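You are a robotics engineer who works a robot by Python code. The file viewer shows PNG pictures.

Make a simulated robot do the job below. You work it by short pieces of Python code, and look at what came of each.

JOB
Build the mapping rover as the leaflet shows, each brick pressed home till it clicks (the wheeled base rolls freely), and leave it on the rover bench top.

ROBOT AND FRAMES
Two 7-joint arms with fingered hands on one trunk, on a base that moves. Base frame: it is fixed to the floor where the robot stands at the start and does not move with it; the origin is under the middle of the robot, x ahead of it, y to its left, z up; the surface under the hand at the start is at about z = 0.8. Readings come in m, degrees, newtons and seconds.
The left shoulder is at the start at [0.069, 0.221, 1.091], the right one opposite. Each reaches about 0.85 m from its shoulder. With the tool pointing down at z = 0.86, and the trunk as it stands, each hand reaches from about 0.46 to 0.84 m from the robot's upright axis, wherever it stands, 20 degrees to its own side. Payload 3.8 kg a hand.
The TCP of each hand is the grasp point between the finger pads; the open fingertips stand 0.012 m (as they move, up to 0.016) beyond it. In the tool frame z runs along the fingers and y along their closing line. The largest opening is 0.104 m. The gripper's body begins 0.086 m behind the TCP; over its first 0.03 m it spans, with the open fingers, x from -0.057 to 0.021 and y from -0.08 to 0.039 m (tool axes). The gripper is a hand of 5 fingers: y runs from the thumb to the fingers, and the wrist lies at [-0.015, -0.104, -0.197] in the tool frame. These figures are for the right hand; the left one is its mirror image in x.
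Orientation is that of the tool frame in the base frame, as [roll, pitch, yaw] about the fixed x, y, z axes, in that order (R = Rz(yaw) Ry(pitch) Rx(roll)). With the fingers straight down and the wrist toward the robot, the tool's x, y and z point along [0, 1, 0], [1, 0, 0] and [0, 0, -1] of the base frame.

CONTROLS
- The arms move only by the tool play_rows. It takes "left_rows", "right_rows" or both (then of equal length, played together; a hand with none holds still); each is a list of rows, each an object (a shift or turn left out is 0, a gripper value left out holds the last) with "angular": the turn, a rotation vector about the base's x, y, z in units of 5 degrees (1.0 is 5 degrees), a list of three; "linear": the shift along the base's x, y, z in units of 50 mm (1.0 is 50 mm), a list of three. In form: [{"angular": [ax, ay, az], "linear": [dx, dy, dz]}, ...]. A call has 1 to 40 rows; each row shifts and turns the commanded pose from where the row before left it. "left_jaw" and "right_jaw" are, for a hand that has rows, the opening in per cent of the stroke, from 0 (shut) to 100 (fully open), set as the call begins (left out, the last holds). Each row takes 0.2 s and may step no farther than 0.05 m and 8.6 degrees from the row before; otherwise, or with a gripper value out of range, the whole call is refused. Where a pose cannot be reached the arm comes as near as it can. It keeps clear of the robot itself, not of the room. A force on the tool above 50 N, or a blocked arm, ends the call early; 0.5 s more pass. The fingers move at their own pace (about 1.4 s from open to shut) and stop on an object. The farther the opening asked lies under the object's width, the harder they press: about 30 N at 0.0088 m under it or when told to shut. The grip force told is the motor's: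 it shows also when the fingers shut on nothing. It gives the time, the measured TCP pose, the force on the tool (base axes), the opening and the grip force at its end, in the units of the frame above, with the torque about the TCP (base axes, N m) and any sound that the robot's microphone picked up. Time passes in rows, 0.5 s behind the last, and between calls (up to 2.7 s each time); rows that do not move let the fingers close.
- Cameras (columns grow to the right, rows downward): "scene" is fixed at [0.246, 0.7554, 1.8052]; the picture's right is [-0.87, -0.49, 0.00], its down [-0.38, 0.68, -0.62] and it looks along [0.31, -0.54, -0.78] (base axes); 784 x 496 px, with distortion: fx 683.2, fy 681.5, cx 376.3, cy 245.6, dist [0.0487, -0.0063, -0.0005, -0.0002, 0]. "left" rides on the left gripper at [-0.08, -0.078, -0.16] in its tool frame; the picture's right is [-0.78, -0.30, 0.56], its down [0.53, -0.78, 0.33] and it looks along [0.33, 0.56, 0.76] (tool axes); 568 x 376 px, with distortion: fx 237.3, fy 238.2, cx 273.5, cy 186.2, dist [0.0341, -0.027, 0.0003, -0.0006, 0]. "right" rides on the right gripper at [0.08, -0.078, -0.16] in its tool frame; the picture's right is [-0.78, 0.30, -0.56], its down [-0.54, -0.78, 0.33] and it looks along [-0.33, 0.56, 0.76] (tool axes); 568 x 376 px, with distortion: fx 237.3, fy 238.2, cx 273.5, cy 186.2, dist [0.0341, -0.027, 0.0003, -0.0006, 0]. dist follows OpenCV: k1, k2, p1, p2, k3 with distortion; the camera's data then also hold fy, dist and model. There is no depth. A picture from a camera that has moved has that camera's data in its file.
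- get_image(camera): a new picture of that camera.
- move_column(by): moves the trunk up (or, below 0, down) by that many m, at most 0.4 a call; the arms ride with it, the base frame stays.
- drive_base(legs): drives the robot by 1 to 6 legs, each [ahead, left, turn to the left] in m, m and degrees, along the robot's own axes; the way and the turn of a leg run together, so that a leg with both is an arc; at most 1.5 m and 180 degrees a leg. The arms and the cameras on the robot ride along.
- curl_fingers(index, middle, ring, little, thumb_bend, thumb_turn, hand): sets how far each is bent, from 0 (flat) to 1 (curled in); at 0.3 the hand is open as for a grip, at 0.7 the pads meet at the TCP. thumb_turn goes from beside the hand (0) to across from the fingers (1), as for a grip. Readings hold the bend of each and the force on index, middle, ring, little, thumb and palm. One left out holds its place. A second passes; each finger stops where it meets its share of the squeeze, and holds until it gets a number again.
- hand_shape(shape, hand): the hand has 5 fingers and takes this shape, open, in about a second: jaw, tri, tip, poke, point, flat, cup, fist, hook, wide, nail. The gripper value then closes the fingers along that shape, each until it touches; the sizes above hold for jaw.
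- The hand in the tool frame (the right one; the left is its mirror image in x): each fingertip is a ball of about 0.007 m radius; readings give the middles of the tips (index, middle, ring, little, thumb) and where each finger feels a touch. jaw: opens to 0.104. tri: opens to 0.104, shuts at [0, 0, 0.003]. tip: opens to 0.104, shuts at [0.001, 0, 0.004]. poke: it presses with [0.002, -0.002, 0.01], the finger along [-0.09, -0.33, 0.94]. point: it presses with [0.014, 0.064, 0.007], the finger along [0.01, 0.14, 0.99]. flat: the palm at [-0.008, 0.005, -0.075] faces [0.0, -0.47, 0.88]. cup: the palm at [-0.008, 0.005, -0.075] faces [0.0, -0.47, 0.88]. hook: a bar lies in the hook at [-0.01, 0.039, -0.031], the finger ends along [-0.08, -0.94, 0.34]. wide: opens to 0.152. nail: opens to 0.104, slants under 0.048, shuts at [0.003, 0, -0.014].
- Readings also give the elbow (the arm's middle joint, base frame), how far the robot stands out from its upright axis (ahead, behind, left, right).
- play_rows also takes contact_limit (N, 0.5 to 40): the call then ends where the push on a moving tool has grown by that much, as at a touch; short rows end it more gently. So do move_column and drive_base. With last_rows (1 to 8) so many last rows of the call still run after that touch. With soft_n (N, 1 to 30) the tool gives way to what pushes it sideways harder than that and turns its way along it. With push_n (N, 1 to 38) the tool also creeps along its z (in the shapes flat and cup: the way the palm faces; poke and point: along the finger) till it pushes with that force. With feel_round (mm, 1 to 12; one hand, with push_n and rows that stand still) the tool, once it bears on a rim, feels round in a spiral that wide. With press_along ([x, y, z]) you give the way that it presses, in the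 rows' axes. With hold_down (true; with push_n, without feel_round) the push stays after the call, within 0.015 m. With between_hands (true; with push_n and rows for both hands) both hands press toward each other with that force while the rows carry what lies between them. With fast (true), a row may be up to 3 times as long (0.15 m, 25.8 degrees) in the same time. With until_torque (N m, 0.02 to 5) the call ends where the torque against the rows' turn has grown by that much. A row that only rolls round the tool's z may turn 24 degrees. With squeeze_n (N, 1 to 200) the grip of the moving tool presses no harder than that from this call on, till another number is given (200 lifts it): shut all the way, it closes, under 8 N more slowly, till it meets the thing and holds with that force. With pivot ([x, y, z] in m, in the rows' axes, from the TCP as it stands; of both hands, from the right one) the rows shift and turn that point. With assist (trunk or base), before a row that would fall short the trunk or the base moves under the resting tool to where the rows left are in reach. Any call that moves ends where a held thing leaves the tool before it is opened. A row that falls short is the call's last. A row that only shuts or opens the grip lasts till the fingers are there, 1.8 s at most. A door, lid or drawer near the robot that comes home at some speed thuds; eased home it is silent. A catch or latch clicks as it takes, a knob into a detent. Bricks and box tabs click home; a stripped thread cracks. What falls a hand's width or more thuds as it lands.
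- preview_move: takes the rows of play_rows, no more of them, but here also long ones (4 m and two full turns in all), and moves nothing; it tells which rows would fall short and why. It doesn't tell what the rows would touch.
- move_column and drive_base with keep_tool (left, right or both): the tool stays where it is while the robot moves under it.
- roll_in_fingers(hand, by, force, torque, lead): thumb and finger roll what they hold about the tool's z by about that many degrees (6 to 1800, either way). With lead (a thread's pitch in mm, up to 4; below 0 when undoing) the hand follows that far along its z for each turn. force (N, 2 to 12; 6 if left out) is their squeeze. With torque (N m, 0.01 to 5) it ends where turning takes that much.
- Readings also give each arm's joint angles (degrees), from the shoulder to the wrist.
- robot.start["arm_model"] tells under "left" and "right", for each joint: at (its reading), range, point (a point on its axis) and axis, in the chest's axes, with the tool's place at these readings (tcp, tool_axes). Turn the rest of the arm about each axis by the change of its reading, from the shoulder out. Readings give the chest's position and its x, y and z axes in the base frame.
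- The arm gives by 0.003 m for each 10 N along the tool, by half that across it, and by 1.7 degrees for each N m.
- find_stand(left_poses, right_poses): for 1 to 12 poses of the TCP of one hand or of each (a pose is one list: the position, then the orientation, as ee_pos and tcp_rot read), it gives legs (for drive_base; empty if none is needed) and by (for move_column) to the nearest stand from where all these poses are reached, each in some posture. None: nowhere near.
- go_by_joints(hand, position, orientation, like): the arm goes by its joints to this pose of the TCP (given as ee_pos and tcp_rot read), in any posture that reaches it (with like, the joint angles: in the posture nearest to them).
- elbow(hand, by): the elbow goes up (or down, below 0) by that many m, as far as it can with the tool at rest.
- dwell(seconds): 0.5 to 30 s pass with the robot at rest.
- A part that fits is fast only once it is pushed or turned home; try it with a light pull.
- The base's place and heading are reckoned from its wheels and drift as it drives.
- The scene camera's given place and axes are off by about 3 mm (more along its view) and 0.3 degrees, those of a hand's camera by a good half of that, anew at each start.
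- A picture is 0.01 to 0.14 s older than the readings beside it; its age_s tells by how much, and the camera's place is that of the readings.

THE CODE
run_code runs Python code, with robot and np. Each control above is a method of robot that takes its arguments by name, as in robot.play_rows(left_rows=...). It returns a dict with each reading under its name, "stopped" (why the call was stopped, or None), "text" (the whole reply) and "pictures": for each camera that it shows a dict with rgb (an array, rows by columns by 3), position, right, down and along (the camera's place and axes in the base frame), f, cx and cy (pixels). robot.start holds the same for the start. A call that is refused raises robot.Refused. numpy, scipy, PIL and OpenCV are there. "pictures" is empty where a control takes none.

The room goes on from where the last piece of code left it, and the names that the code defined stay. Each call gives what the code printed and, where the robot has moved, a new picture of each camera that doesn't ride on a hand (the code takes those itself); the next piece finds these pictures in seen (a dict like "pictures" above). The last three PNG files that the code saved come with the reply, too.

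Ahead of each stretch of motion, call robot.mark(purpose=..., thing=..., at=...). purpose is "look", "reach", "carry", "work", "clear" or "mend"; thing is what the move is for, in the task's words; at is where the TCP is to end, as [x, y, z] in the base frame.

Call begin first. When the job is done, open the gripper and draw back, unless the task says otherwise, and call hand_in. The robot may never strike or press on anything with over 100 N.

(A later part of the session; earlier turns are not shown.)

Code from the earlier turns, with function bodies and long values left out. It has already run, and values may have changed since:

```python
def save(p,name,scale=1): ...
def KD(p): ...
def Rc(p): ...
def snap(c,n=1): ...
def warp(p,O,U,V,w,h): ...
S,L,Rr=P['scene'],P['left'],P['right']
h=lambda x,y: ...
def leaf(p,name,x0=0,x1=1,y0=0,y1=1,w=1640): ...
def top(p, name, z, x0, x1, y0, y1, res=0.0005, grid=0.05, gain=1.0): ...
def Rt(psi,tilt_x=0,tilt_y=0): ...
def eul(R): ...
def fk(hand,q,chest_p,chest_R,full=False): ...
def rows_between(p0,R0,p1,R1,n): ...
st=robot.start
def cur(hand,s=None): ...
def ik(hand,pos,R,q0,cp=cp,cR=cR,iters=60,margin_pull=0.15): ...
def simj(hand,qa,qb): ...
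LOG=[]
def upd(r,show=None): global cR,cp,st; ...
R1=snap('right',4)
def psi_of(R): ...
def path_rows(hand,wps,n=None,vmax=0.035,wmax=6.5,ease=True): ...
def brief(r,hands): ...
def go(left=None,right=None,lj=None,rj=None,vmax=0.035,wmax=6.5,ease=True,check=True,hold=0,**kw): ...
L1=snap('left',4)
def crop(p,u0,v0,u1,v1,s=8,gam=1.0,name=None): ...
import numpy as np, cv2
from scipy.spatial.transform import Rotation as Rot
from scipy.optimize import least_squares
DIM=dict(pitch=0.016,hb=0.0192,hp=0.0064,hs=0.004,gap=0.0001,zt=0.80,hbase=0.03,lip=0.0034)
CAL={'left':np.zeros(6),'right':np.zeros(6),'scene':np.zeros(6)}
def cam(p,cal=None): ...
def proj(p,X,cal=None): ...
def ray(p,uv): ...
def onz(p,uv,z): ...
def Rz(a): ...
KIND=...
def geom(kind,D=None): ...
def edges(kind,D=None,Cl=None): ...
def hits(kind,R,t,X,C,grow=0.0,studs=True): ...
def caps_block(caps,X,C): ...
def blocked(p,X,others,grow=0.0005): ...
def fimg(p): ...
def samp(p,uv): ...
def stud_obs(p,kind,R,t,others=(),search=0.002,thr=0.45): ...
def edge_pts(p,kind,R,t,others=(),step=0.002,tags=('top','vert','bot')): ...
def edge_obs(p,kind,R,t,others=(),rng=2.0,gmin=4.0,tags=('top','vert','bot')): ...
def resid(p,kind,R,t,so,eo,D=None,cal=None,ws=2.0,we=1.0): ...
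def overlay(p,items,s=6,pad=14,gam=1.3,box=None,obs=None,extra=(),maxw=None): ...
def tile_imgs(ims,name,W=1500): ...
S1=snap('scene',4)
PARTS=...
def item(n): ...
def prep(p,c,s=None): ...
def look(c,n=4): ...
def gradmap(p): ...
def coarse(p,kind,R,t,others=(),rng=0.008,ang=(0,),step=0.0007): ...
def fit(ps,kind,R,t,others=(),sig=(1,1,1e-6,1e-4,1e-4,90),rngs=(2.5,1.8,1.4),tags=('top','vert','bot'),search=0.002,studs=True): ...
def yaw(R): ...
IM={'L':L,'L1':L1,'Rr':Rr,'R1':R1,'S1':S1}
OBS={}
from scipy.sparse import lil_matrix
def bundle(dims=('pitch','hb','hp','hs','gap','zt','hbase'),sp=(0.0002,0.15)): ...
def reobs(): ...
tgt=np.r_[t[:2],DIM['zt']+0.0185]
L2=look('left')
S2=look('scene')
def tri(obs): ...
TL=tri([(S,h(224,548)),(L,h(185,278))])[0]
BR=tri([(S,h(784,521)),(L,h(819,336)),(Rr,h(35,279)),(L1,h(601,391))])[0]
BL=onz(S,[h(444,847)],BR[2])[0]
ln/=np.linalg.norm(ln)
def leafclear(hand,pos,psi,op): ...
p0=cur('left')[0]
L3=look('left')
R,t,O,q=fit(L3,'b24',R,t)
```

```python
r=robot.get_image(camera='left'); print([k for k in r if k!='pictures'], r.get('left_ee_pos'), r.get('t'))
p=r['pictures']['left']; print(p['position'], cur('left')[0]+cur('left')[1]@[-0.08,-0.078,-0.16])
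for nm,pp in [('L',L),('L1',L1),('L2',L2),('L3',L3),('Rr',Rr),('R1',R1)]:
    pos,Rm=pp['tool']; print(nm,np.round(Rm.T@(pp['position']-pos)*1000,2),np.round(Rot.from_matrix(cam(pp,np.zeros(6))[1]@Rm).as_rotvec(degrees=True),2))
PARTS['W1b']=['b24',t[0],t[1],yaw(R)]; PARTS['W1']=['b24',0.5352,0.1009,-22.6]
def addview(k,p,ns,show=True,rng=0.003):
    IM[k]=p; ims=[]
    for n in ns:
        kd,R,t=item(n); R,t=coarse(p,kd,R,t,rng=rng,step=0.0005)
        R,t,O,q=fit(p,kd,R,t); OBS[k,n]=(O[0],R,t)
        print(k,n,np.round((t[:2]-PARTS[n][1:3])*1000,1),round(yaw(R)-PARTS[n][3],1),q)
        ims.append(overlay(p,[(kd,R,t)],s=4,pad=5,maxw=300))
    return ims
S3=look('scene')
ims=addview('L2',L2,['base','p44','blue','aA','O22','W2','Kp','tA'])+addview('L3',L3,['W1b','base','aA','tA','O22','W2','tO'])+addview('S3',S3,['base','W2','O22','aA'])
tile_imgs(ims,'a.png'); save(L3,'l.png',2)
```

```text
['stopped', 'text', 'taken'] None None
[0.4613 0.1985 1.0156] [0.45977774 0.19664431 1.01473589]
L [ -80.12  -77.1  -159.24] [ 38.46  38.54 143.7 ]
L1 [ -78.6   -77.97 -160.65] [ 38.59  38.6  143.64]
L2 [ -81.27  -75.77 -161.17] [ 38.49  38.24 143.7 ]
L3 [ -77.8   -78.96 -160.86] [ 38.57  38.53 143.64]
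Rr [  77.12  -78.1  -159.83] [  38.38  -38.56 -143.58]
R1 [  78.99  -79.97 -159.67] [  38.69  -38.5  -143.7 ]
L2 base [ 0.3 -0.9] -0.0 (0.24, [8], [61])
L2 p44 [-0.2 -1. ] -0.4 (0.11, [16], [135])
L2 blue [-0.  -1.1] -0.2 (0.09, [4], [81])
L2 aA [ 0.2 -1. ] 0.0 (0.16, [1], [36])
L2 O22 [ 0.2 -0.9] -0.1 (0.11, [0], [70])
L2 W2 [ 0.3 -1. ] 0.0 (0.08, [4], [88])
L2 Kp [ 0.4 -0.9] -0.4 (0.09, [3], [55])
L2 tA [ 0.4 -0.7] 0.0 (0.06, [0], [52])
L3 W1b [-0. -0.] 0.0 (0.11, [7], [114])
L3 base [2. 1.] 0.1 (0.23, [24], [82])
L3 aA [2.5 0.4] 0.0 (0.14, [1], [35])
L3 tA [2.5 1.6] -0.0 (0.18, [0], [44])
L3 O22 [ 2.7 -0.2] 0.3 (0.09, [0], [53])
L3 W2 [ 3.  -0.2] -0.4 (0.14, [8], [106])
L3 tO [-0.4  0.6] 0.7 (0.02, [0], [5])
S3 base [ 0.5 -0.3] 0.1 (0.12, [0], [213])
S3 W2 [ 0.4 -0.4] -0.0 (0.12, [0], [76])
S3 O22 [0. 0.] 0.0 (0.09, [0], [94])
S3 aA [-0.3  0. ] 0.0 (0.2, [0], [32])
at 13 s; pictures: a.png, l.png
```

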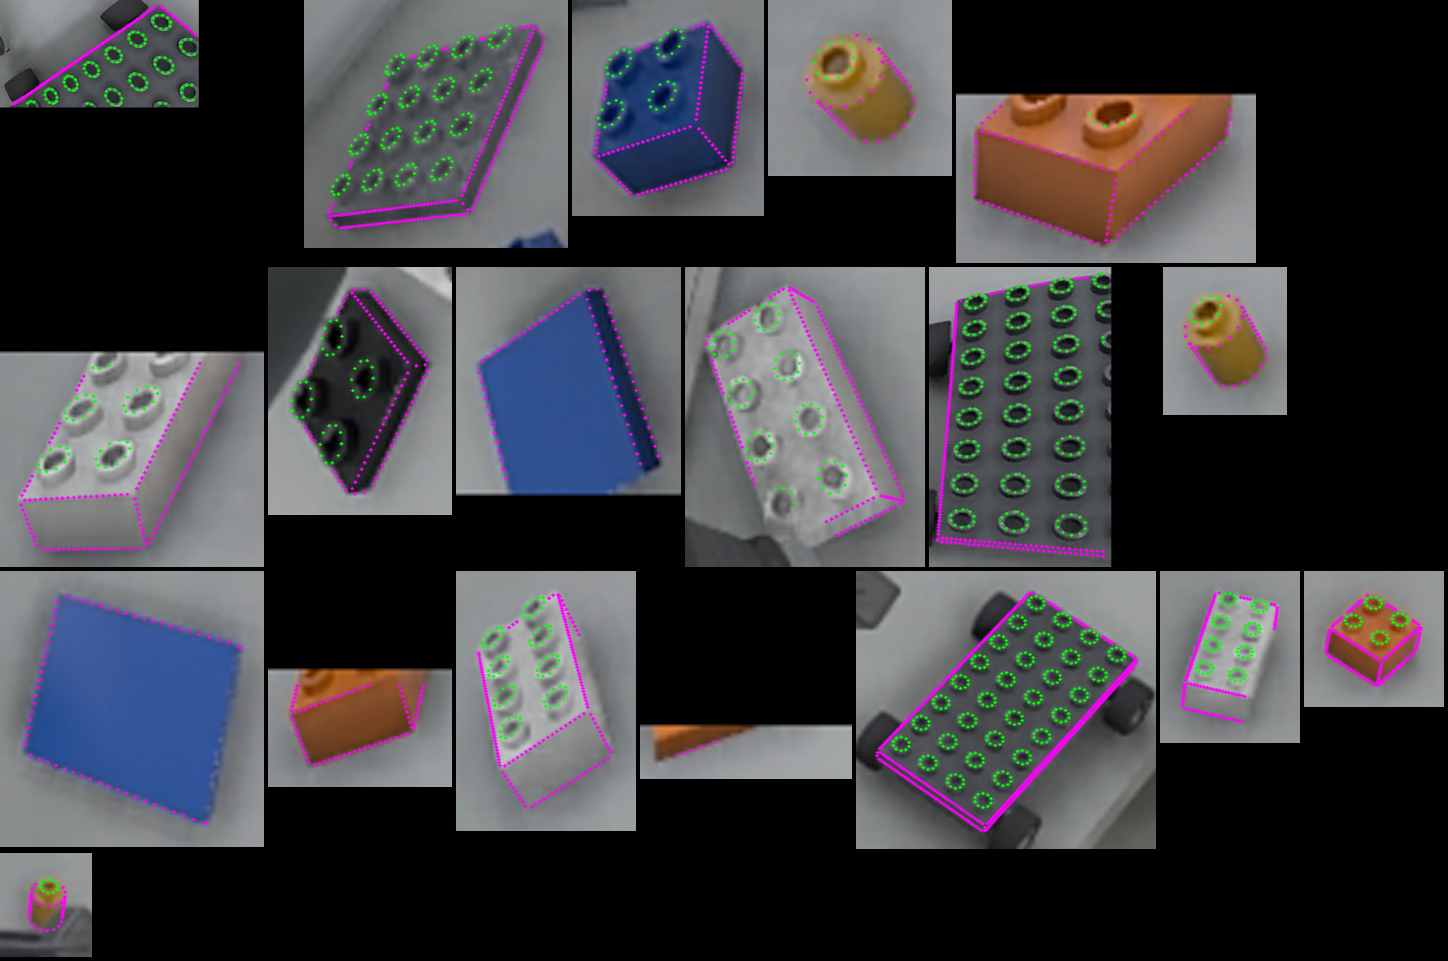

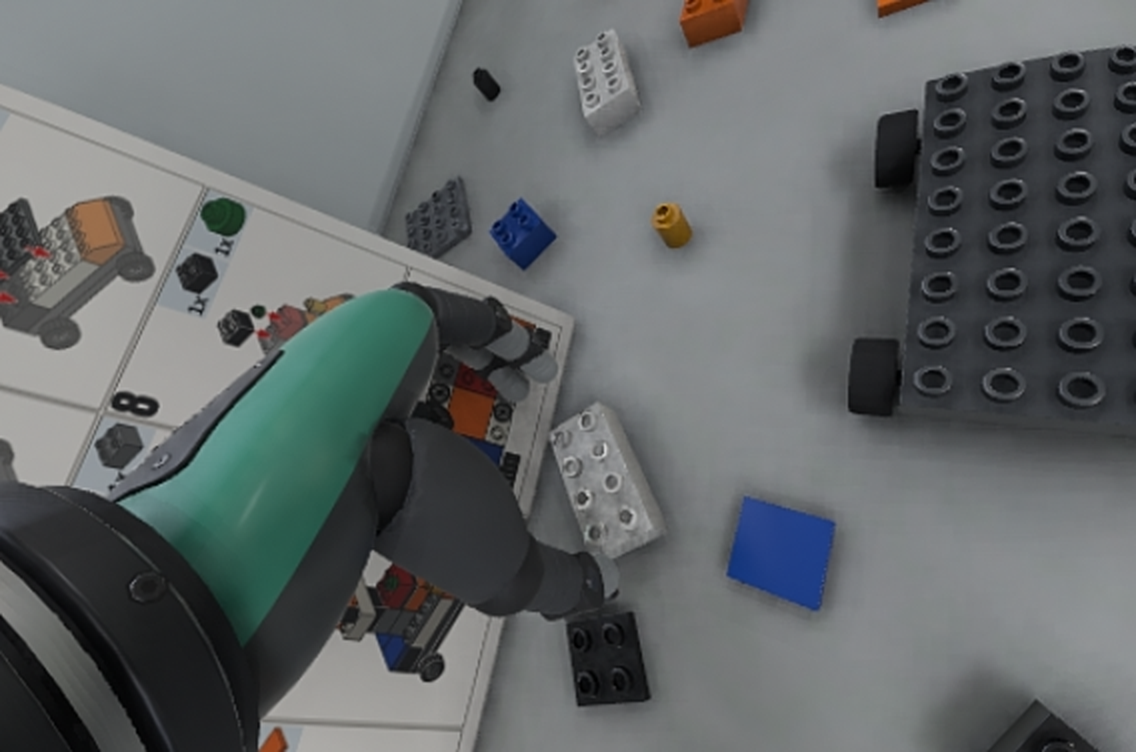

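```python
import inspect
del OBS['L3','tO']
DEV={}
def bundle(dims=('hb','hp','hs','gap','zt','hbase'),sp=(0.001,0.1),quiet=False):
    names=sorted({n for k,n in OBS}); ims=sorted({k for k,n in OBS if IM[k]['cam']!='scene'}); cams=['left','right','scene']
    x0=np.r_[np.concatenate([np.r_[CAL[c][:3]*1e3,np.degrees(CAL[c][3:])] for c in cams]),[DIM[d]*1e3 for d in dims],np.zeros(6*len(ims)),np.concatenate([[PARTS[n][1]*1e3,PARTS[n][2]*1e3,PARTS[n][3]] for n in names])]
    o1=18;o2=o1+len(dims);o3=o2+6*len(ims)
    cv=lambda v:np.r_[v[:3]*1e-3,np.radians(v[3:])]
    def f(x,split=False):
        D=dict(DIM); D.update({d:x[o1+i]*1e-3 for i,d in enumerate(dims)}); r=[]
        for (k,n),((p,so,eo),_,_) in OBS.items():
            c=x[6*cams.index(p['cam']):][:6].copy()
            if k in ims: c+=x[o2+6*ims.index(k):][:6]
            v=x[o3+3*names.index(n):][:3]; kd=PARTS[n][0]
            r.append(resid(p,kd,Rz(0 if KIND[kd][3]=='round' else v[2]),np.array([v[0]*1e-3,v[1]*1e-3,D['zt']]),so,eo,D,cv(c),ws=2.0,we=0.5))
        if split: return r
        pr=[0.25*x[:12]/np.tile([1.5]*3+[0.15]*3,2),0.25*x[12:18]/np.array([3,3,5,.3,.3,.3]),0.25*x[o2:o3]/np.tile([sp[0]*1e3]*3+[sp[1]]*3,len(ims)),1e-3*(x[o3:]-x0[o3:])]
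        return np.concatenate(r+pr)
    sp_=lil_matrix((len(f(x0)),len(x0))); i=0
    for (k,n),r in zip(OBS,f(x0,True)):
        c=6*cams.index(IM[k]['cam']); sp_[i:i+len(r),c:c+6]=1; sp_[i:i+len(r),o1:o2]=1
        if k in ims: c=o2+6*ims.index(k); sp_[i:i+len(r),c:c+6]=1
        c=o3+3*names.index(n); sp_[i:i+len(r),c:c+3]=1; i+=len(r)
    for j in list(range(18))+list(range(o2,len(x0))): sp_[i,j]=1; i+=1
    from scipy.optimize._numdiff import approx_derivative
    jac=lambda x:approx_derivative(f,x,method='2-point',abs_step=1e-4,sparsity=sp_).toarray()
    sol=least_squares(f,x0,jac=jac,loss='soft_l1',f_scale=0.3,max_nfev=25); x=sol.x
    sd=np.sqrt(np.diag(np.linalg.inv(sol.jac.T@sol.jac)))*0.25
    for i,c in enumerate(cams): CAL[c]=cv(x[6*i:6*i+6]); print(c,np.round(x[6*i:6*i+6],2),np.round(sd[6*i:6*i+6],2))
    for i,d in enumerate(dims): DIM[d]=x[o1+i]*1e-3; print(d,round(x[o1+i],2),'+-',round(sd[o1+i],2),end='; ')
    print()
    for i,k in enumerate(ims):
        DEV[k]=CAL[IM[k]['cam']]+cv(x[o2+6*i:][:6])
        if not quiet: print(k,np.round(x[o2+6*i:][:6],2))
    for i,n in enumerate(names): v=x[o3+3*i:][:3]; PARTS[n][1:]=[v[0]*1e-3,v[1]*1e-3,v[2]]
bundle(sp=(0.001,0.15))
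d1=np.array([0.535,0.10,0.885])-[0.5141,0.2073,1.0199]; d2=tgt-[0.536,0.0978,0.8855]; d3=np.array([0.56729,0.16579,0.852])-[0.5332,0.1018,0.8183]
cmd=np.cumsum([np.array([0.5139,0.2074,1.0202]),d1,d2,d3],0)
for k,c_ in zip(['L','L1','L2','L3'],cmd):
    pp=IM[k]; pos,Rm=pp['tool']; off=Rm@[-0.08,-0.078,-0.16]
    C=cam(pp,DEV[k]-CAL['left'])[0]-off
    q=[robot.start['left_joint angles']] 
    print(k,'vis',np.round(C*1e3,1),'camgiven-vis',np.round((pp['position']-off-C)*1e3,1),'read-vis',np.round((pos-C)*1e3,1),'cmd-vis',np.round((c_-C)*1e3,1))
```

```text
left [ 0.21 -0.06 -0.17  0.11 -0.19 -0.04] [1.1  0.97 1.1  0.09 0.09 0.1 ]
right [-0.58 -2.51  0.86  0.06  0.08 -0.05] [1.14 1.37 1.23 0.12 0.11 0.11]
scene [-0.56 -1.08 -3.77  0.05 -0.2   0.24] [1.81 1.47 1.49 0.05 0.08 0.09]
hb 18.56 +- 0.07; hp 5.78 +- 0.08; hs 4.72 +- 0.05; gap 0.31 +- 0.01; zt 802.16 +- 1.23; hbase 31.55 +- 0.16; 
L [ 0.26  0.27 -0.68  0.04 -0.02 -0.02]
L1 [-0.16 -0.28 -0.02  0.07 -0.03 -0.08]
L2 [-0.68  0.96 -0.16 -0.01  0.04  0.03]
L3 [ 0.66 -1.02  0.85  0.   -0.16  0.02]
R1 [ 0.45 -0.09 -0.42 -0.1  -0.01 -0.01]
Rr [-0.8  -0.64  0.95  0.23  0.09 -0.05]
L vis [ 514.1  207.  1019.7] camgiven-vis [ 0.7  0.3 -0.3] read-vis [-0.2  0.4  0.5] cmd-vis [-0.2  0.4  0.5]
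L1 vis [536.7  99.  886.3] camgiven-vis [-0.2  0.1 -0.2] read-vis [-0.7 -1.2 -0.8] cmd-vis [-1.9  1.1 -1. ]
L2 vis [534.6 100.9 819.7] camgiven-vis [ 0.2 -1.2 -0.2] read-vis [-1.4  0.9 -1.4] cmd-vis [-0.4  2.4  0.6]
L3 vis [567.7 164.5 854.8] camgiven-vis [0.2 1.3 0.7] read-vis [-1.3 -0.6 -0.2] cmd-vis [ 0.5  2.8 -0.9]
at 13 s; pictures: none, as the robot has not moved
```

```python
MOUNT={'left':(np.array([-0.08,-0.078,-0.16]),Rot.from_rotvec([38.53,38.50,143.66],degrees=True).as_matrix()),
       'right':(np.array([0.08,-0.078,-0.16]),Rot.from_rotvec([38.53,-38.50,-143.66],degrees=True).as_matrix())}
def toolof(p):
    o,Rm=MOUNT[p['cam']]; Rcam=cam(p,np.zeros(6))[1]; R=Rcam.T@Rm
    return p['position']-R@o,R
FROM={}
def cur(hand,s=None):
    if s is None and hand in FROM and FROM[hand][0]==st['t']: return FROM[hand][1]
    s=s or st
    return np.array(s[hand+'_ee_pos']),Rot.from_euler('xyz',s[hand+'_tcp_rot'],degrees=True).as_matrix()
def use(p): FROM[p['cam']]=(st['t'],toolof(p))
def grip(hand,jaw=0,n=1,**kw):
    r=upd(robot.play_rows(**{hand+'_rows':[{'linear':[0,0,0]}]*n,hand+'_jaw':float(jaw)},**kw)); brief(r,[hand]); return r
R,t,O,q=fit(L3,*item('W1b')); print(t,yaw(R),q)
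use(L3); print(cur('left')[0],eul(cur('left')[1]))
tgt=np.r_[t[:2],DIM['zt']+0.0185]
r=go(left=[(tgt+[0,0,0.018],yaw(R)),(tgt,yaw(R))],vmax=0.012,contact_limit=5)
L4=look('left')
R,t,O,q=fit(L4,*item('W1b')); tp,tR=toolof(L4); print('in tool',np.round(tR.T@(t-tp)*1e3,1),yaw(R)-psi_of(tR),q)
tile_imgs([overlay(L4,[('b24',R,t)],s=6,pad=40)],'a.png')
```

```text
[0.56867949 0.16598595 0.80216139] -63.018365137002405 (0.12, [7], [119])
[0.56802285 0.16571707 0.85553904] [-1.79927061e+02 -2.73485367e-02  2.70967180e+01]
t=14.8 stopped=None
 left pos [0.5683, 0.1672, 0.8181] rot [-179.8, 0.0, 26.7] psi -63.3 F [-0.2, -0.3, 0.5] T [-0.01, 0.02, 0.0] open 0.0741 grip 0.1 ff [0.0, 0.0, 0.0, 0.1, 0.0, 0.0]
   tips [[-0.008, 0.0443, 0.0038], [0.0084, 0.0435, 0.004], [0.0001, -0.0446, 0.0031]] q [56, 42, -38, 92, 77, -74, -34]
  >> left joints allow a turn about the tool's z of: [130.0, -190.0]
in tool [-2.2  1.2 16.8] 0.41270593748556195 (0.1, [7], [114])
at 15 s; pictures: scene, a.png
```

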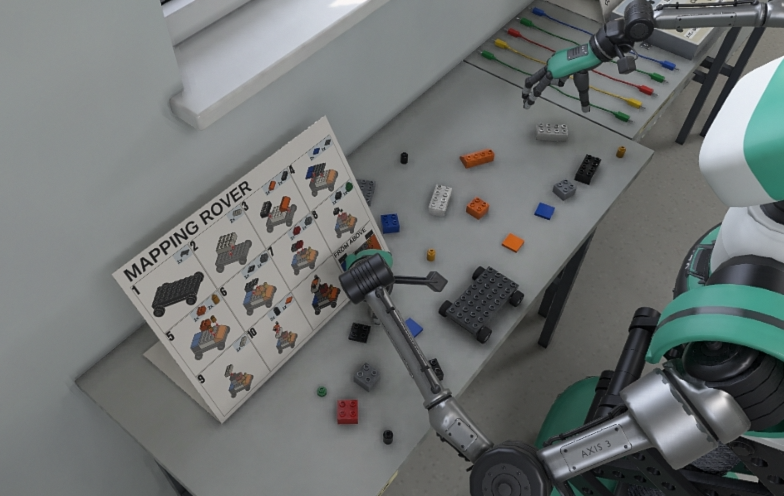

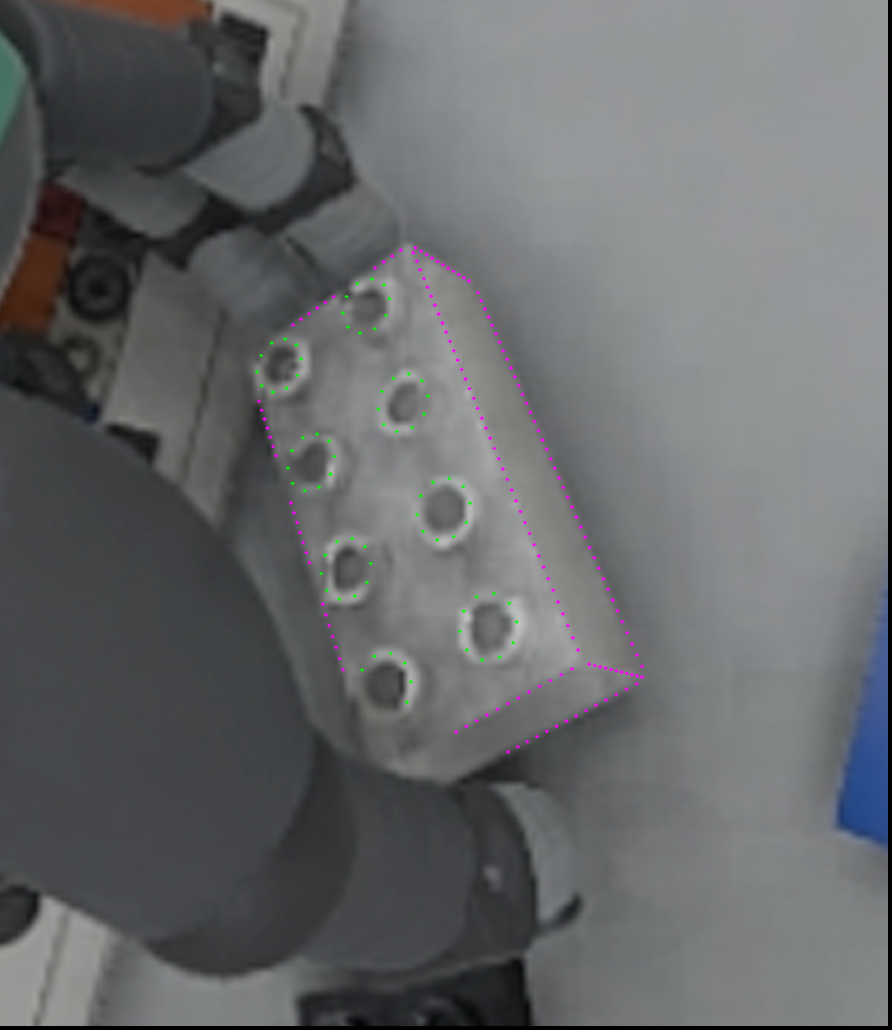

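```python
r=grip('left',0)
L5=look('left')
FULL=(0.004,0.004,0.002,3,3,5)
R,t,O,q=fit(L5,'b24',R,t,sig=FULL); tp,tR=toolof(L5); print('in tool',np.round(tR.T@(t-tp)*1e3,1),np.round(eul(R),2),np.round(eul(tR),2),q)
tile_imgs([overlay(L5,[('b24',R,t)],s=6,pad=40)],'a.png')
```

```text
t=16.3 stopped=None
 left pos [0.5683, 0.1672, 0.8184] rot [-179.8, 0.0, 26.7] psi -63.3 F [-0.1, 0.0, -0.2] T [0.03, -0.01, 0.05] open 0.0512 grip 29.8 ff [14.9, 14.7, 0.0, 0.1, 29.6, 0.0]
   tips [[-0.0087, 0.035, 0.0046], [0.0092, 0.0347, 0.0038], [0.0002, -0.0375, 0.0031]] q [56, 42, -38, 92, 77, -74, -34]
  >> left_mean force: [0.04, 0.1, -0.06]
  >> left_touch: [[-0.0086, 0.0307, 0.004], [0.0097, 0.0309, 0.0041], -, -, [-0.0005, -0.0331, 0.0032]]
  >> right_mean force: [-0.15, -0.03, 0.28]
  >> left joints allow a turn about the tool's z of: [130.0, -190.0]
in tool [-1.5 -0.7 16.9] [  1.53   6.19 -60.97] [-1.7974e+02 -7.0000e-02  2.6620e+01] (0.08, [0], [87])
at 16 s; pictures: scene, a.png
```

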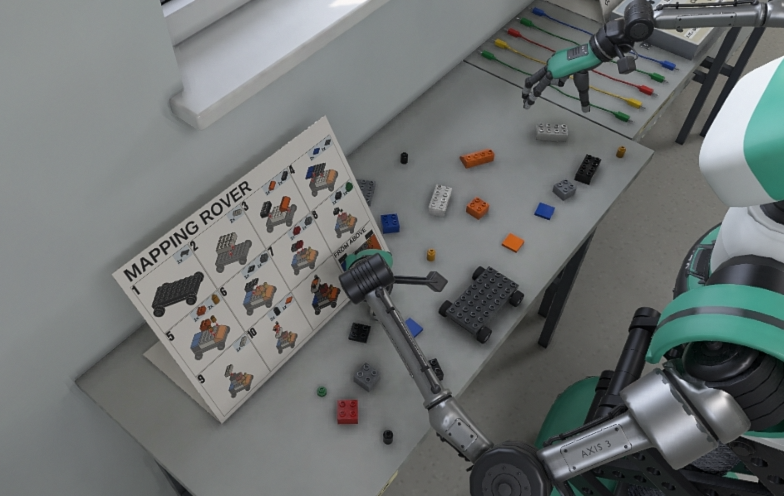

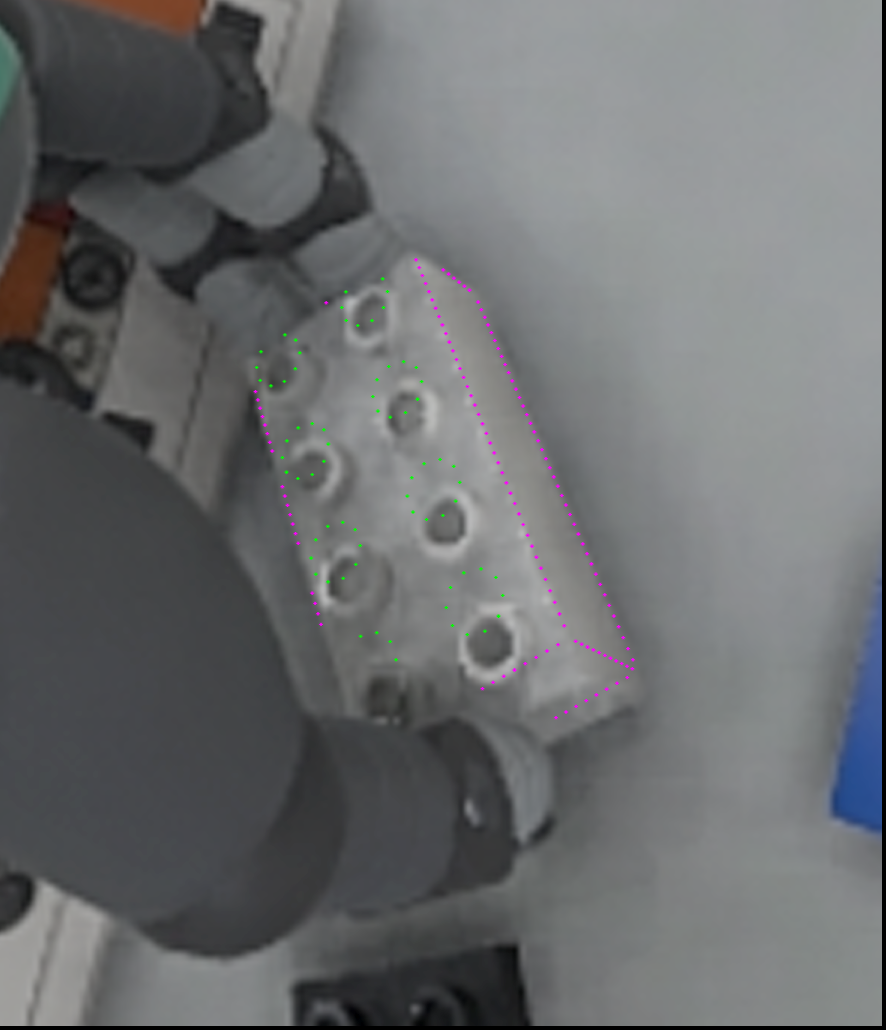

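```python
def track(p,kind,R,t,others=(),rng=0.004,sig=FULL,ang=(0,),**kw):
    R,t=coarse(p,kind,R,t,others,rng=rng,ang=ang,step=0.0005)
    R,t,O,q=fit(p,kind,R,t,others,search=0.003,rngs=(2.2,1.6),**kw)
    if sig is not None: R,t,O,q=fit(p,kind,R,t,others,sig=sig,rngs=(1.6,1.4),**kw)
    return R,t,O,q
R,t,O,q=track(L5,*item('W1b')); tp,tR=toolof(L5); print('in tool',np.round(tR.T@(t-tp)*1e3,1),np.round(eul(R),2),np.round(eul(tR),2),q)
HELD={'left':('b24',tR.T@R,tR.T@(t-tp))}
im0=overlay(L5,[('b24',R,t)],s=5,pad=30)
def bpose(): 
    k,x,y,a=PARTS['base']; return Rz(a),np.array([x,y,DIM['zt']])
def slot(lx,ly,lz,la=0,B=None):
    R,t=B or bpose(); return R@Rz(la),t+R@np.array([lx,ly,lz])
def tool_for(hand,Rp,tp_):
    k,Rh,th=HELD[hand]; Rtool=Rp@Rh.T; return tp_-Rtool@th,Rtool
HB=0.032
Rp,tp_=slot(0,0.016,HB+0.0045+0.008)
pos,Rtool=tool_for('left',Rp,tp_); print(pos,eul(Rtool))
use(L5); p0,R0=cur('left')
robot.mark(purpose='carry',thing='white 2x4 brick to the wheeled base (step 2)',at=list(map(float,pos-[0,0,0.0125])))
r=go(left=[(p0+[-0.003,0,0.03],R0),([0.52,0.145,0.88],-75),(pos+[0.01,0.004,0.016],Rtool),(pos,Rtool)],vmax=0.028,hold=1)
L6=look('left')
tp,tR=toolof(L6); k,Rh,th=HELD['left']
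Rw,tw,Ow,q=track(L6,k,tR@Rh,tp+tR@th,rng=0.002); print('held',np.round(tR.T@(tw-tp)*1e3,1),np.round(eul(Rw),2),q)
Rb,tb,Ob,q=track(L6,*item('base'),others=[(k,Rw,tw)]); print('base',tb,np.round(eul(Rb),2),q)
print('rel',np.round(Rb.T@(tw-tb)*1e3,2),np.round(eul(Rb.T@Rw),2))
tile_imgs([im0,overlay(L6,[('base',Rb,tb),(k,Rw,tw)],s=5,pad=10)],'a.png',1800)
```

```text
in tool [-1.3 -1.8 17.5] [  1.24  -0.21 -63.55] [-1.7974e+02 -7.0000e-02  2.6620e+01] (0.09, [7], [99])
[0.42547799 0.08339275 0.86408496] [-179.51810662    1.16681517  -11.24476225]
t=19.2 stopped=None
 left pos [0.4237, 0.0825, 0.8649] rot [-179.7, 1.1, -11.0] psi -101.0 F [0.8, -0.1, -0.5] T [0.01, 0.01, 0.01] open 0.0499 grip 29.6 ff [15.1, 14.6, 0.0, 0.0, 29.6, 0.1]
   tips [[-0.0083, 0.0338, 0.0033], [0.0092, 0.0347, 0.0038], [0.0013, -0.0371, 0.0033]] q [57, 41, -41, 112, 91, -89, -44]
  >> left_touch: [[-0.0087, 0.0306, 0.004], [0.0087, 0.031, 0.0044], -, -, [0.0011, -0.0329, 0.0038]]
  >> left joints allow a turn about the tool's z of: [150.0, -190.0]
held [-1.8 -2.4 16.9] [-4.0000e-02  3.0000e-02 -1.0199e+02] (0.11, [7], [98])
base [0.40932345 0.08898065 0.80173777] [ 4.4000e-01 -9.0000e-02 -1.0153e+02] (0.18, [19], [140])
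rel [ 1.9  14.71 45.77] [-0.48  0.12 -0.46]
at 19 s; pictures: scene, a.png
```

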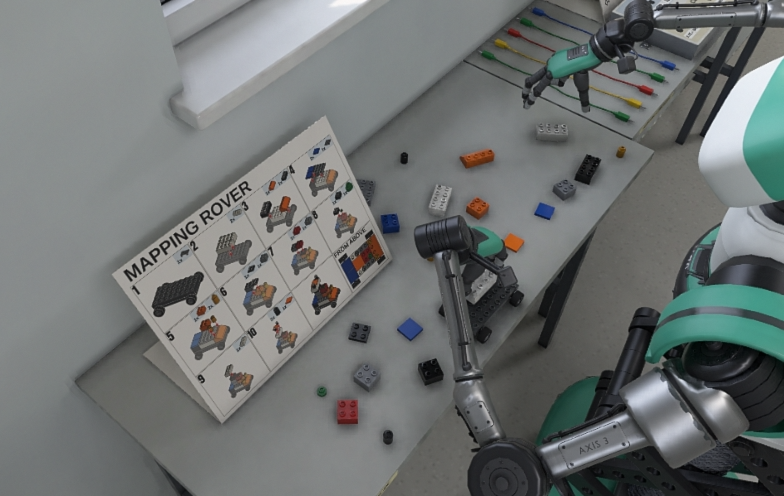

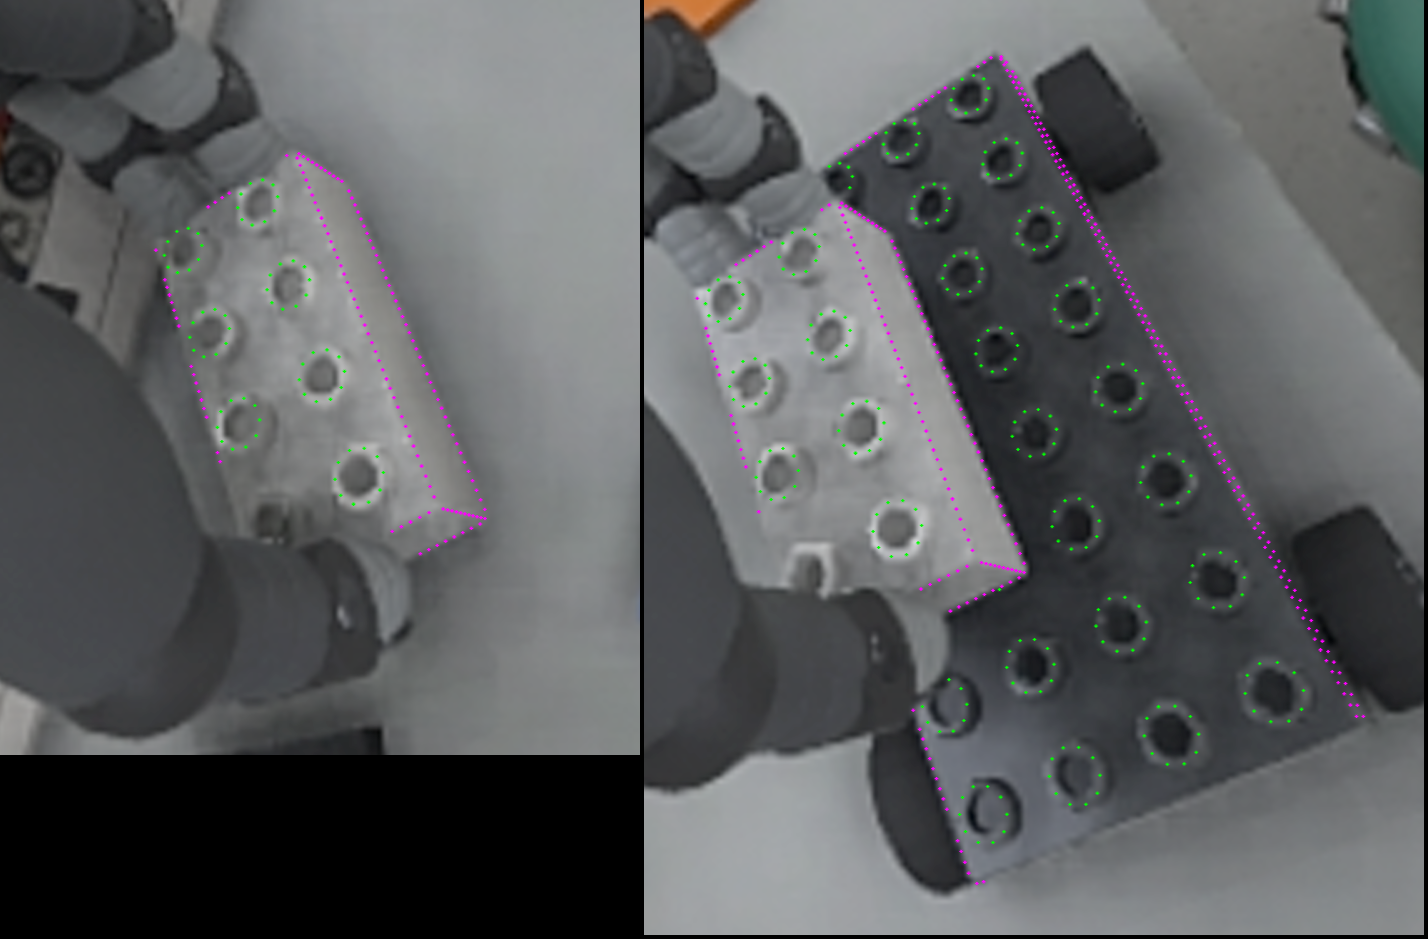

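```python
BUILT=[]   # (name,kind,lx,ly,lz,la)
BASE=[*bpose()]
def assembly(B): return [('base',B[0],B[1])]+[(k,*slot(lx,ly,lz,la,B)) for n,k,lx,ly,lz,la in BUILT]
def fit_asm(ps,B,others=(),sig=(0.01,0.01,0.001,0.15,0.15,5),rngs=(2.0,1.5,1.3),search=0.0025,only=None):
    if isinstance(ps,dict): ps=[ps]
    sig=np.array(sig,float); sc=np.r_[[1e-3]*3,[1.]*3]; x=np.zeros(6)
    pose=lambda x:(Rot.from_rotvec(x[3:],degrees=True).as_matrix()@B[0],B[1]+x[:3]*1e-3)
    for rg in rngs:
        A=assembly(pose(x)); O=[]
        for p in ps:
            for i,(k,R,t) in enumerate(A):
                if only is not None and i not in only: continue
                oth=[a for j,a in enumerate(A) if j!=i]
                so=stud_obs(p,k,R,t,oth+list(others),search) if p['cam']!='scene' else []
                eo=edge_obs(p,k,R,t,oth+list(others),rg,tags=('top','vert'))
                O.append((i,p,so,eo))
        def f(x):
            A=assembly(pose(x)); return np.concatenate([resid(p,*A[i],so,eo,we=0.7) for i,p,so,eo in O]+[0.5*x*sc/sig])
        x=least_squares(f,x,loss='cauchy',f_scale=0.4).x
    r=f(x)[:-6]
    return pose(x),(round(float(np.median(np.abs(r))),2),sum(len(o[2]) for o in O),sum(0 if o[3] is None else len(o[3]['idx']) for o in O))
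def measure(hand,sl,p=None,hsig=(0.003,0.003,0.0004,2,2,3),rng=0.002,show=True,upd_held=True,s=5):
    p=p or look(hand); tp,tR=toolof(p); k,Rh,th=HELD[hand]
    Rw,tw,Ow,q1=track(p,k,tR@Rh,tp+tR@th,rng=rng,sig=None) if rng else (tR@Rh,tp+tR@th,None,None)
    Rw,tw,Ow,q1=fit(p,k,Rw,tw,sig=hsig,rngs=(1.6,1.3))
    B,q2=fit_asm(p,(Rz(yaw(BASE[0])),np.r_[BASE[1][:2],DIM['zt']]),[(k,Rw,tw)])
    BASE[:]=B
    if upd_held: HELD[hand]=(k,tR.T@Rw,tR.T@(tw-tp))
    Rs,ts=slot(*sl,B=B)
    e=B[0].T@(tw-ts); ea=Rot.from_matrix(Rs.T@Rw).as_rotvec(degrees=True); ea=B[0].T@Rs@ea
    print('held in tool',np.round(tR.T@(tw-tp)*1e3,2),q1,'| base',np.round(B[1]*1e3,1),np.round(eul(B[0]),2),q2)
    print('OFF (rover axes, mm)',np.round(e*1e3,2),'deg',np.round(ea,2))
    use(p)
    if show:
        uv=proj(p,tw)[0]; tile_imgs([overlay(p,assembly(B)+[(k,Rw,tw)],s=s,box=(int(uv[0]-75),int(uv[1]-85),int(uv[0]+105),int(uv[1]+85)))],'a.png')
    return p,e,ea
def aim(hand,sl,dz,off=(0,0)):
    Rs,ts=slot(*sl,B=BASE)
    if KIND[HELD[hand][0]][3]=='round':
        Rw=cur(hand)[1]@HELD[hand][1]; v=np.cross(Rw[:,2],Rs[:,2]); Rs=Rot.from_rotvec(v).as_matrix()@Rw
    return tool_for(hand,Rs,ts+BASE[0]@np.array([off[0],off[1],dz]))
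SL=(0,0.016,HB,0)
p,e,ea=measure('left',SL,L6,show=False)
r=go(left=[aim('left',SL,0.0062)],vmax=0.005,hold=1)
p,e,ea=measure('left',SL); L7=p
```

```text
held in tool [-1.71 -2.33 17.  ] (0.09, [7], [97]) | base [409.1  89.1 801.8] [ 4.0000e-02  0.0000e+00 -1.0151e+02] (0.1, 19, 78)
OFF (rover axes, mm) [ 1.98 -1.29 13.68] deg [-0.14  0.01 -0.43]
t=20.1 stopped=None
 left pos [0.4255, 0.0844, 0.857] rot [-179.7, 1.1, -10.6] psi -100.6 F [0.2, -0.4, 0.2] T [-0.02, 0.0, 0.01] open 0.0501 grip 30.0 ff [15.2, 13.7, 0.1, 0.1, 29.1, 0.1]
   tips [[-0.0077, 0.0357, 0.0036], [0.0092, 0.0347, 0.0038], [-0.0008, -0.0365, 0.0035]] q [56, 42, -41, 112, 91, -88, -45]
  >> left_touch: [[-0.008, 0.0309, 0.0041], [0.0096, 0.0318, 0.004], -, -, [0.0001, -0.0334, 0.0029]]
  >> left joints allow a turn about the tool's z of: [150.0, -190.0]
held in tool [-1.68 -2.36 16.95] (0.07, [7], [103]) | base [409.4  89.7 802.5] [ 3.0000e-02  1.0000e-02 -1.0141e+02] (0.07, 19, 77)
OFF (rover axes, mm) [-0.55 -0.59  5.9 ] deg [-0.    0.02  1.03]
at 20 s; pictures: scene, a.png
```

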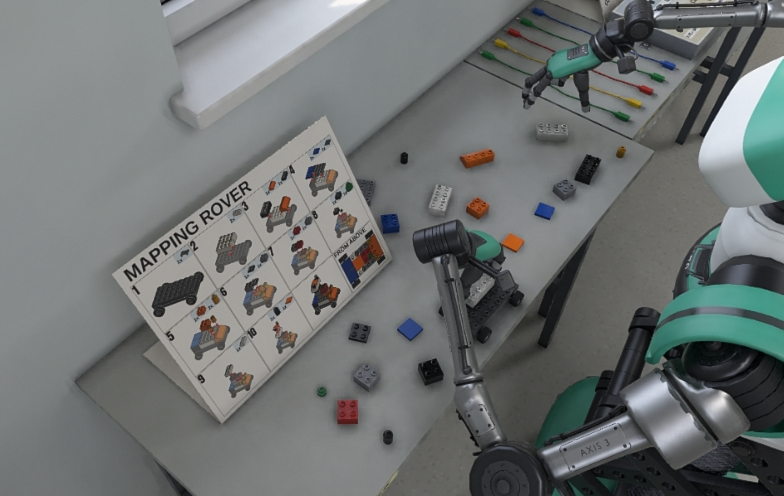

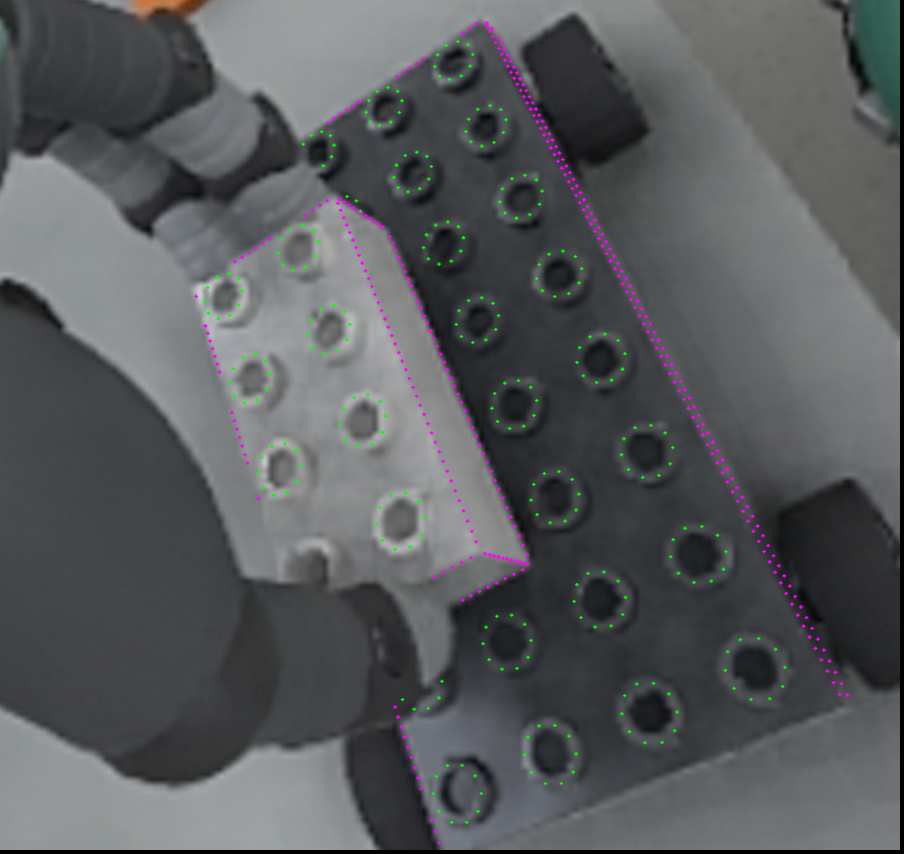

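```python
k,Rh,th=HELD['left']; ims=[]
for p in (L5,L6,L7):
    tp,tR=toolof(p)
    Rw,tw,Ow,q1=fit(p,k,tR@Rh,tp+tR@th,sig=(0.003,0.003,0.0004,2,2,3),rngs=(1.6,1.3,1.3))
    print(np.round(tR.T@(tw-tp)*1e3,2),np.round(eul(tR.T@Rw),2),np.round(eul(tR),2),q1)
    print(np.round([o[1] for o in Ow[0][1]],2).tolist())
    ims.append(crop(p,235,170,325,300,5))
tile_imgs(ims,'a.png')
```

```text
[-1.33 -1.93 17.33] [-178.8     0.39   90.15] [-1.7974e+02 -7.0000e-02  2.6620e+01] (0.07, [7], [99])
[[294.72, 253.91], [287.14, 234.07], [270.69, 243.53], [280.42, 215.87], [264.71, 225.58], [274.7, 199.65], [259.58, 209.04]]
[-1.74 -2.39 16.9 ] [-1.7904e+02  1.1000e-01  9.0800e+01] [-179.81    1.02  -11.09] (0.08, [7], [97])
[[294.58, 254.41], [287.28, 234.24], [270.62, 243.75], [280.74, 215.98], [264.98, 225.23], [275.24, 199.69], [260.02, 208.95]]
[-1.68 -2.36 16.95] [-1.7887e+02  1.2000e-01  8.9840e+01] [-179.84    1.1   -10.53] (0.07, [7], [103])
[[295.04, 253.87], [287.4, 234.03], [271.13, 243.63], [280.74, 215.84], [265.0, 225.6], [274.47, 199.71], [259.9, 209.34]]
at 20 s; pictures: a.png
```

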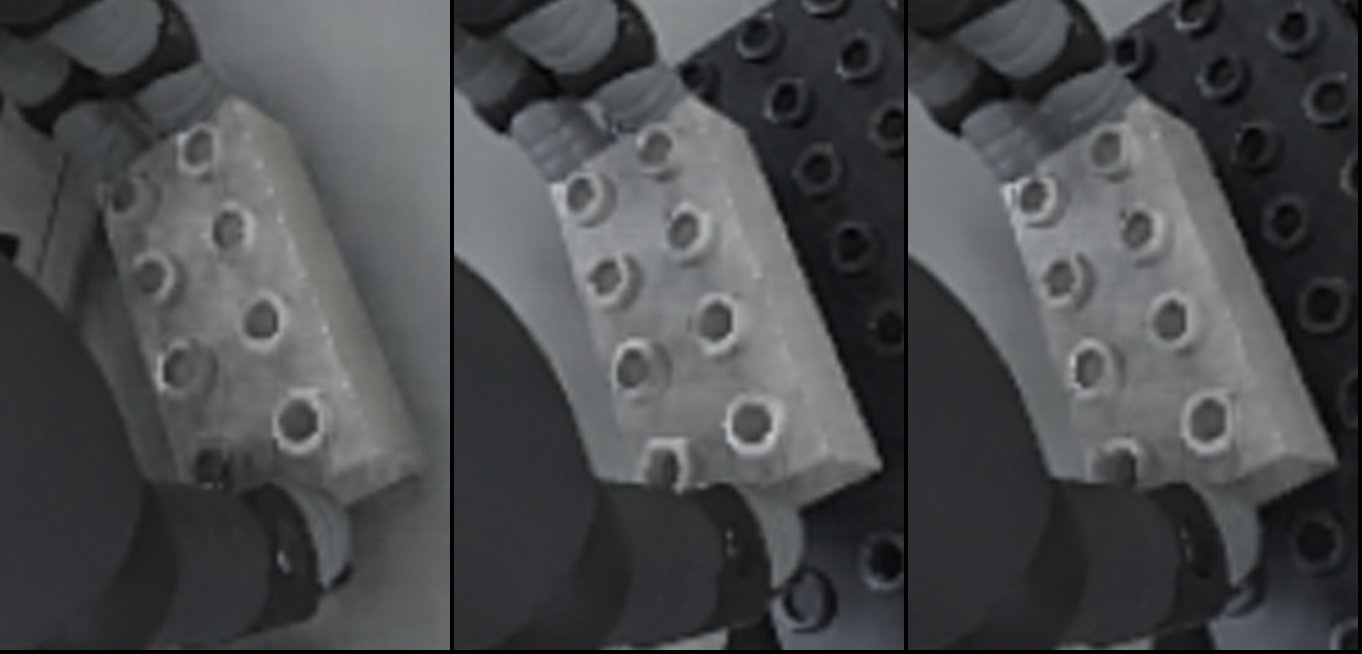

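```python
r=go(left=[aim('left',SL,0.0052),aim('left',SL,-0.001)],vmax=0.002,contact_limit=6,hold=0)
p,e,ea=measure('left',SL); L8=p
```

```text
t=21.9 stopped=stopped in row 6 (left hand): the force on the tool changed by as much as was asked; the commanded pose now lies on the row's line, as far along as the tool got
 left pos [0.425, 0.083, 0.8548] rot [-179.8, 1.1, -11.5] psi -101.5 F [1.1, -0.3, 1.0] T [0.0, 0.0, 0.02] open 0.0501 grip 30.0 ff [15.3, 14.4, 0.1, 0.0, 29.7, 0.0]
   tips [[-0.0077, 0.0357, 0.0036], [0.0092, 0.0347, 0.0038], [-0.0008, -0.0365, 0.0035]] q [56, 41, -42, 111, 91, -89, -46]
  >> left_touch: [[-0.0082, 0.0312, 0.0044], [0.0092, 0.031, 0.0042], -, -, [-0.0001, -0.0335, 0.0034]]
  >> left joints allow a turn about the tool's z of: [150.0, -190.0]
  >> stopped in row 6 (left hand): the force on the tool changed by as much as was asked; the commanded pose now lies on the row's line, as far along as the tool got
held in tool [-1.45 -2.43 16.87] (0.09, [7], [104]) | base [408.8  88.2 802.1] [ 6.0000e-02  9.0000e-02 -1.0126e+02] (0.07, 19, 73)
OFF (rover axes, mm) [-0.21 -0.08  3.57] deg [0.08 0.11 0.09]
at 22 s; pictures: scene, a.png
```

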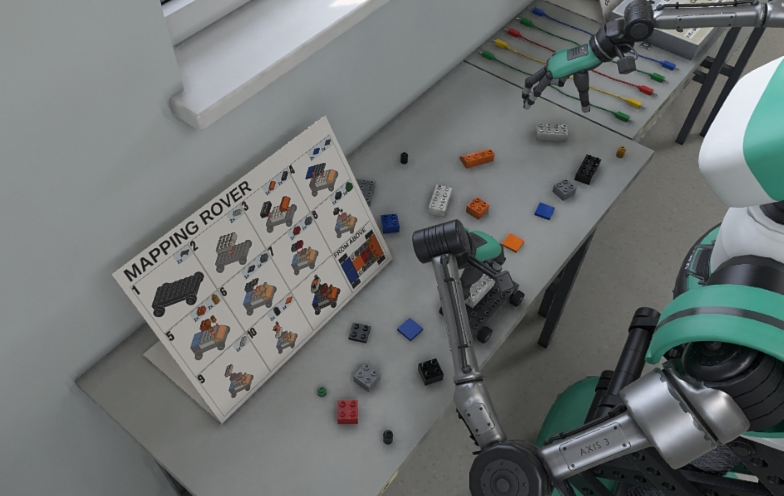

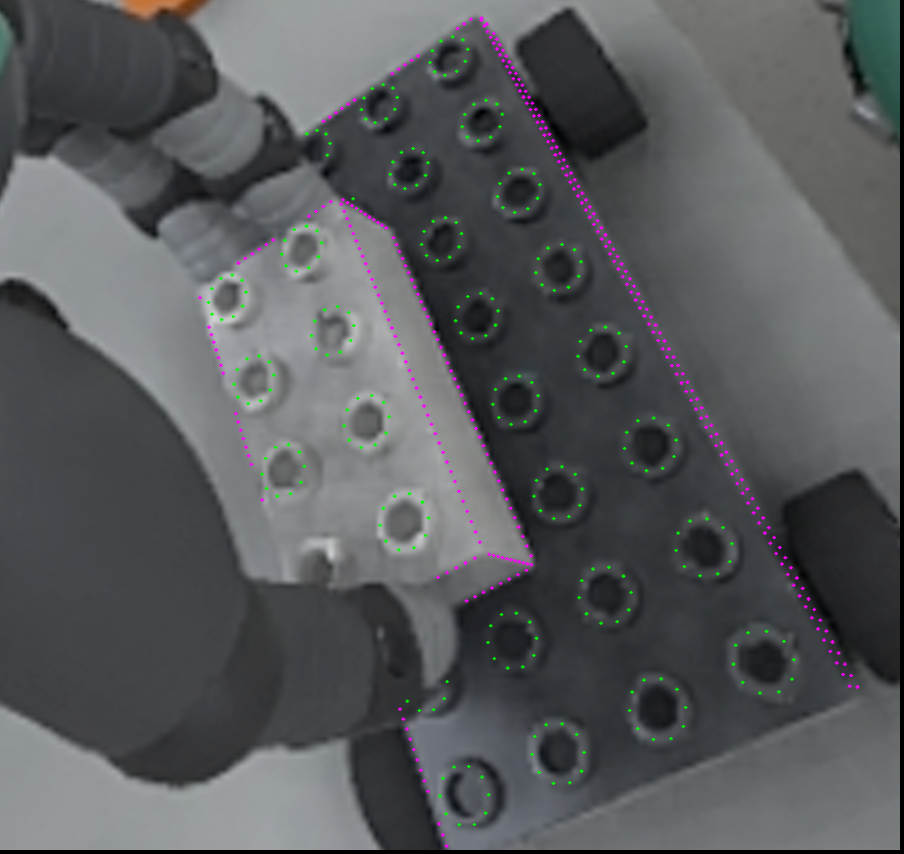

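```python
def press(hand,F,n=4,**kw):
    r=upd(robot.play_rows(**{hand+'_rows':[{'linear':[0,0,0]}]*n},push_n=F,press_along=[0,0,-1],**kw)); brief(r,[hand]); return r
robot.mark(purpose='work',thing='press the white 2x4 brick home (step 2)',at=list(map(float,cur('left')[0]-[0,0,0.0036])))
r=press('left',20,4)
p,e,ea=measure('left',SL,hsig=(0.003,0.003,0.002,2,2,3)); L9=p
```

```text
t=22.8 stopped=None
 left pos [0.4263, 0.083, 0.8527] rot [-179.8, 0.7, -11.5] psi -101.5 F [1.9, -0.4, 19.5] T [0.05, 0.02, 0.05] open 0.0498 grip 30.6 ff [15.1, 15.3, 0.0, 0.0, 30.5, 0.0]
   tips [[-0.0087, 0.0337, 0.0037], [0.0092, 0.0347, 0.0038], [0.0002, -0.0383, 0.0028]] q [55, 42, -42, 112, 91, -88, -46]
  >> left_mean force: [0.8, -0.25, 13.32]
  >> left_touch: [[-0.0075, 0.0307, 0.0047], [0.0092, 0.031, 0.004], -, -, [0.0011, -0.0334, 0.0024]]
  >> right_mean force: [-0.05, -0.13, 0.1]
  >> left joints allow a turn about the tool's z of: [150.0, -120.0]
held in tool [-1.24 -2.42 15.92] (0.08, [7], [103]) | base [409.8  89.7 801.3] [ 3.0000e-02  1.1000e-01 -1.0127e+02] (0.09, 19, 75)
OFF (rover axes, mm) [-0.14 -0.02  2.97] deg [ 0.31 -0.23  0.08]
at 23 s; pictures: scene, a.png
```

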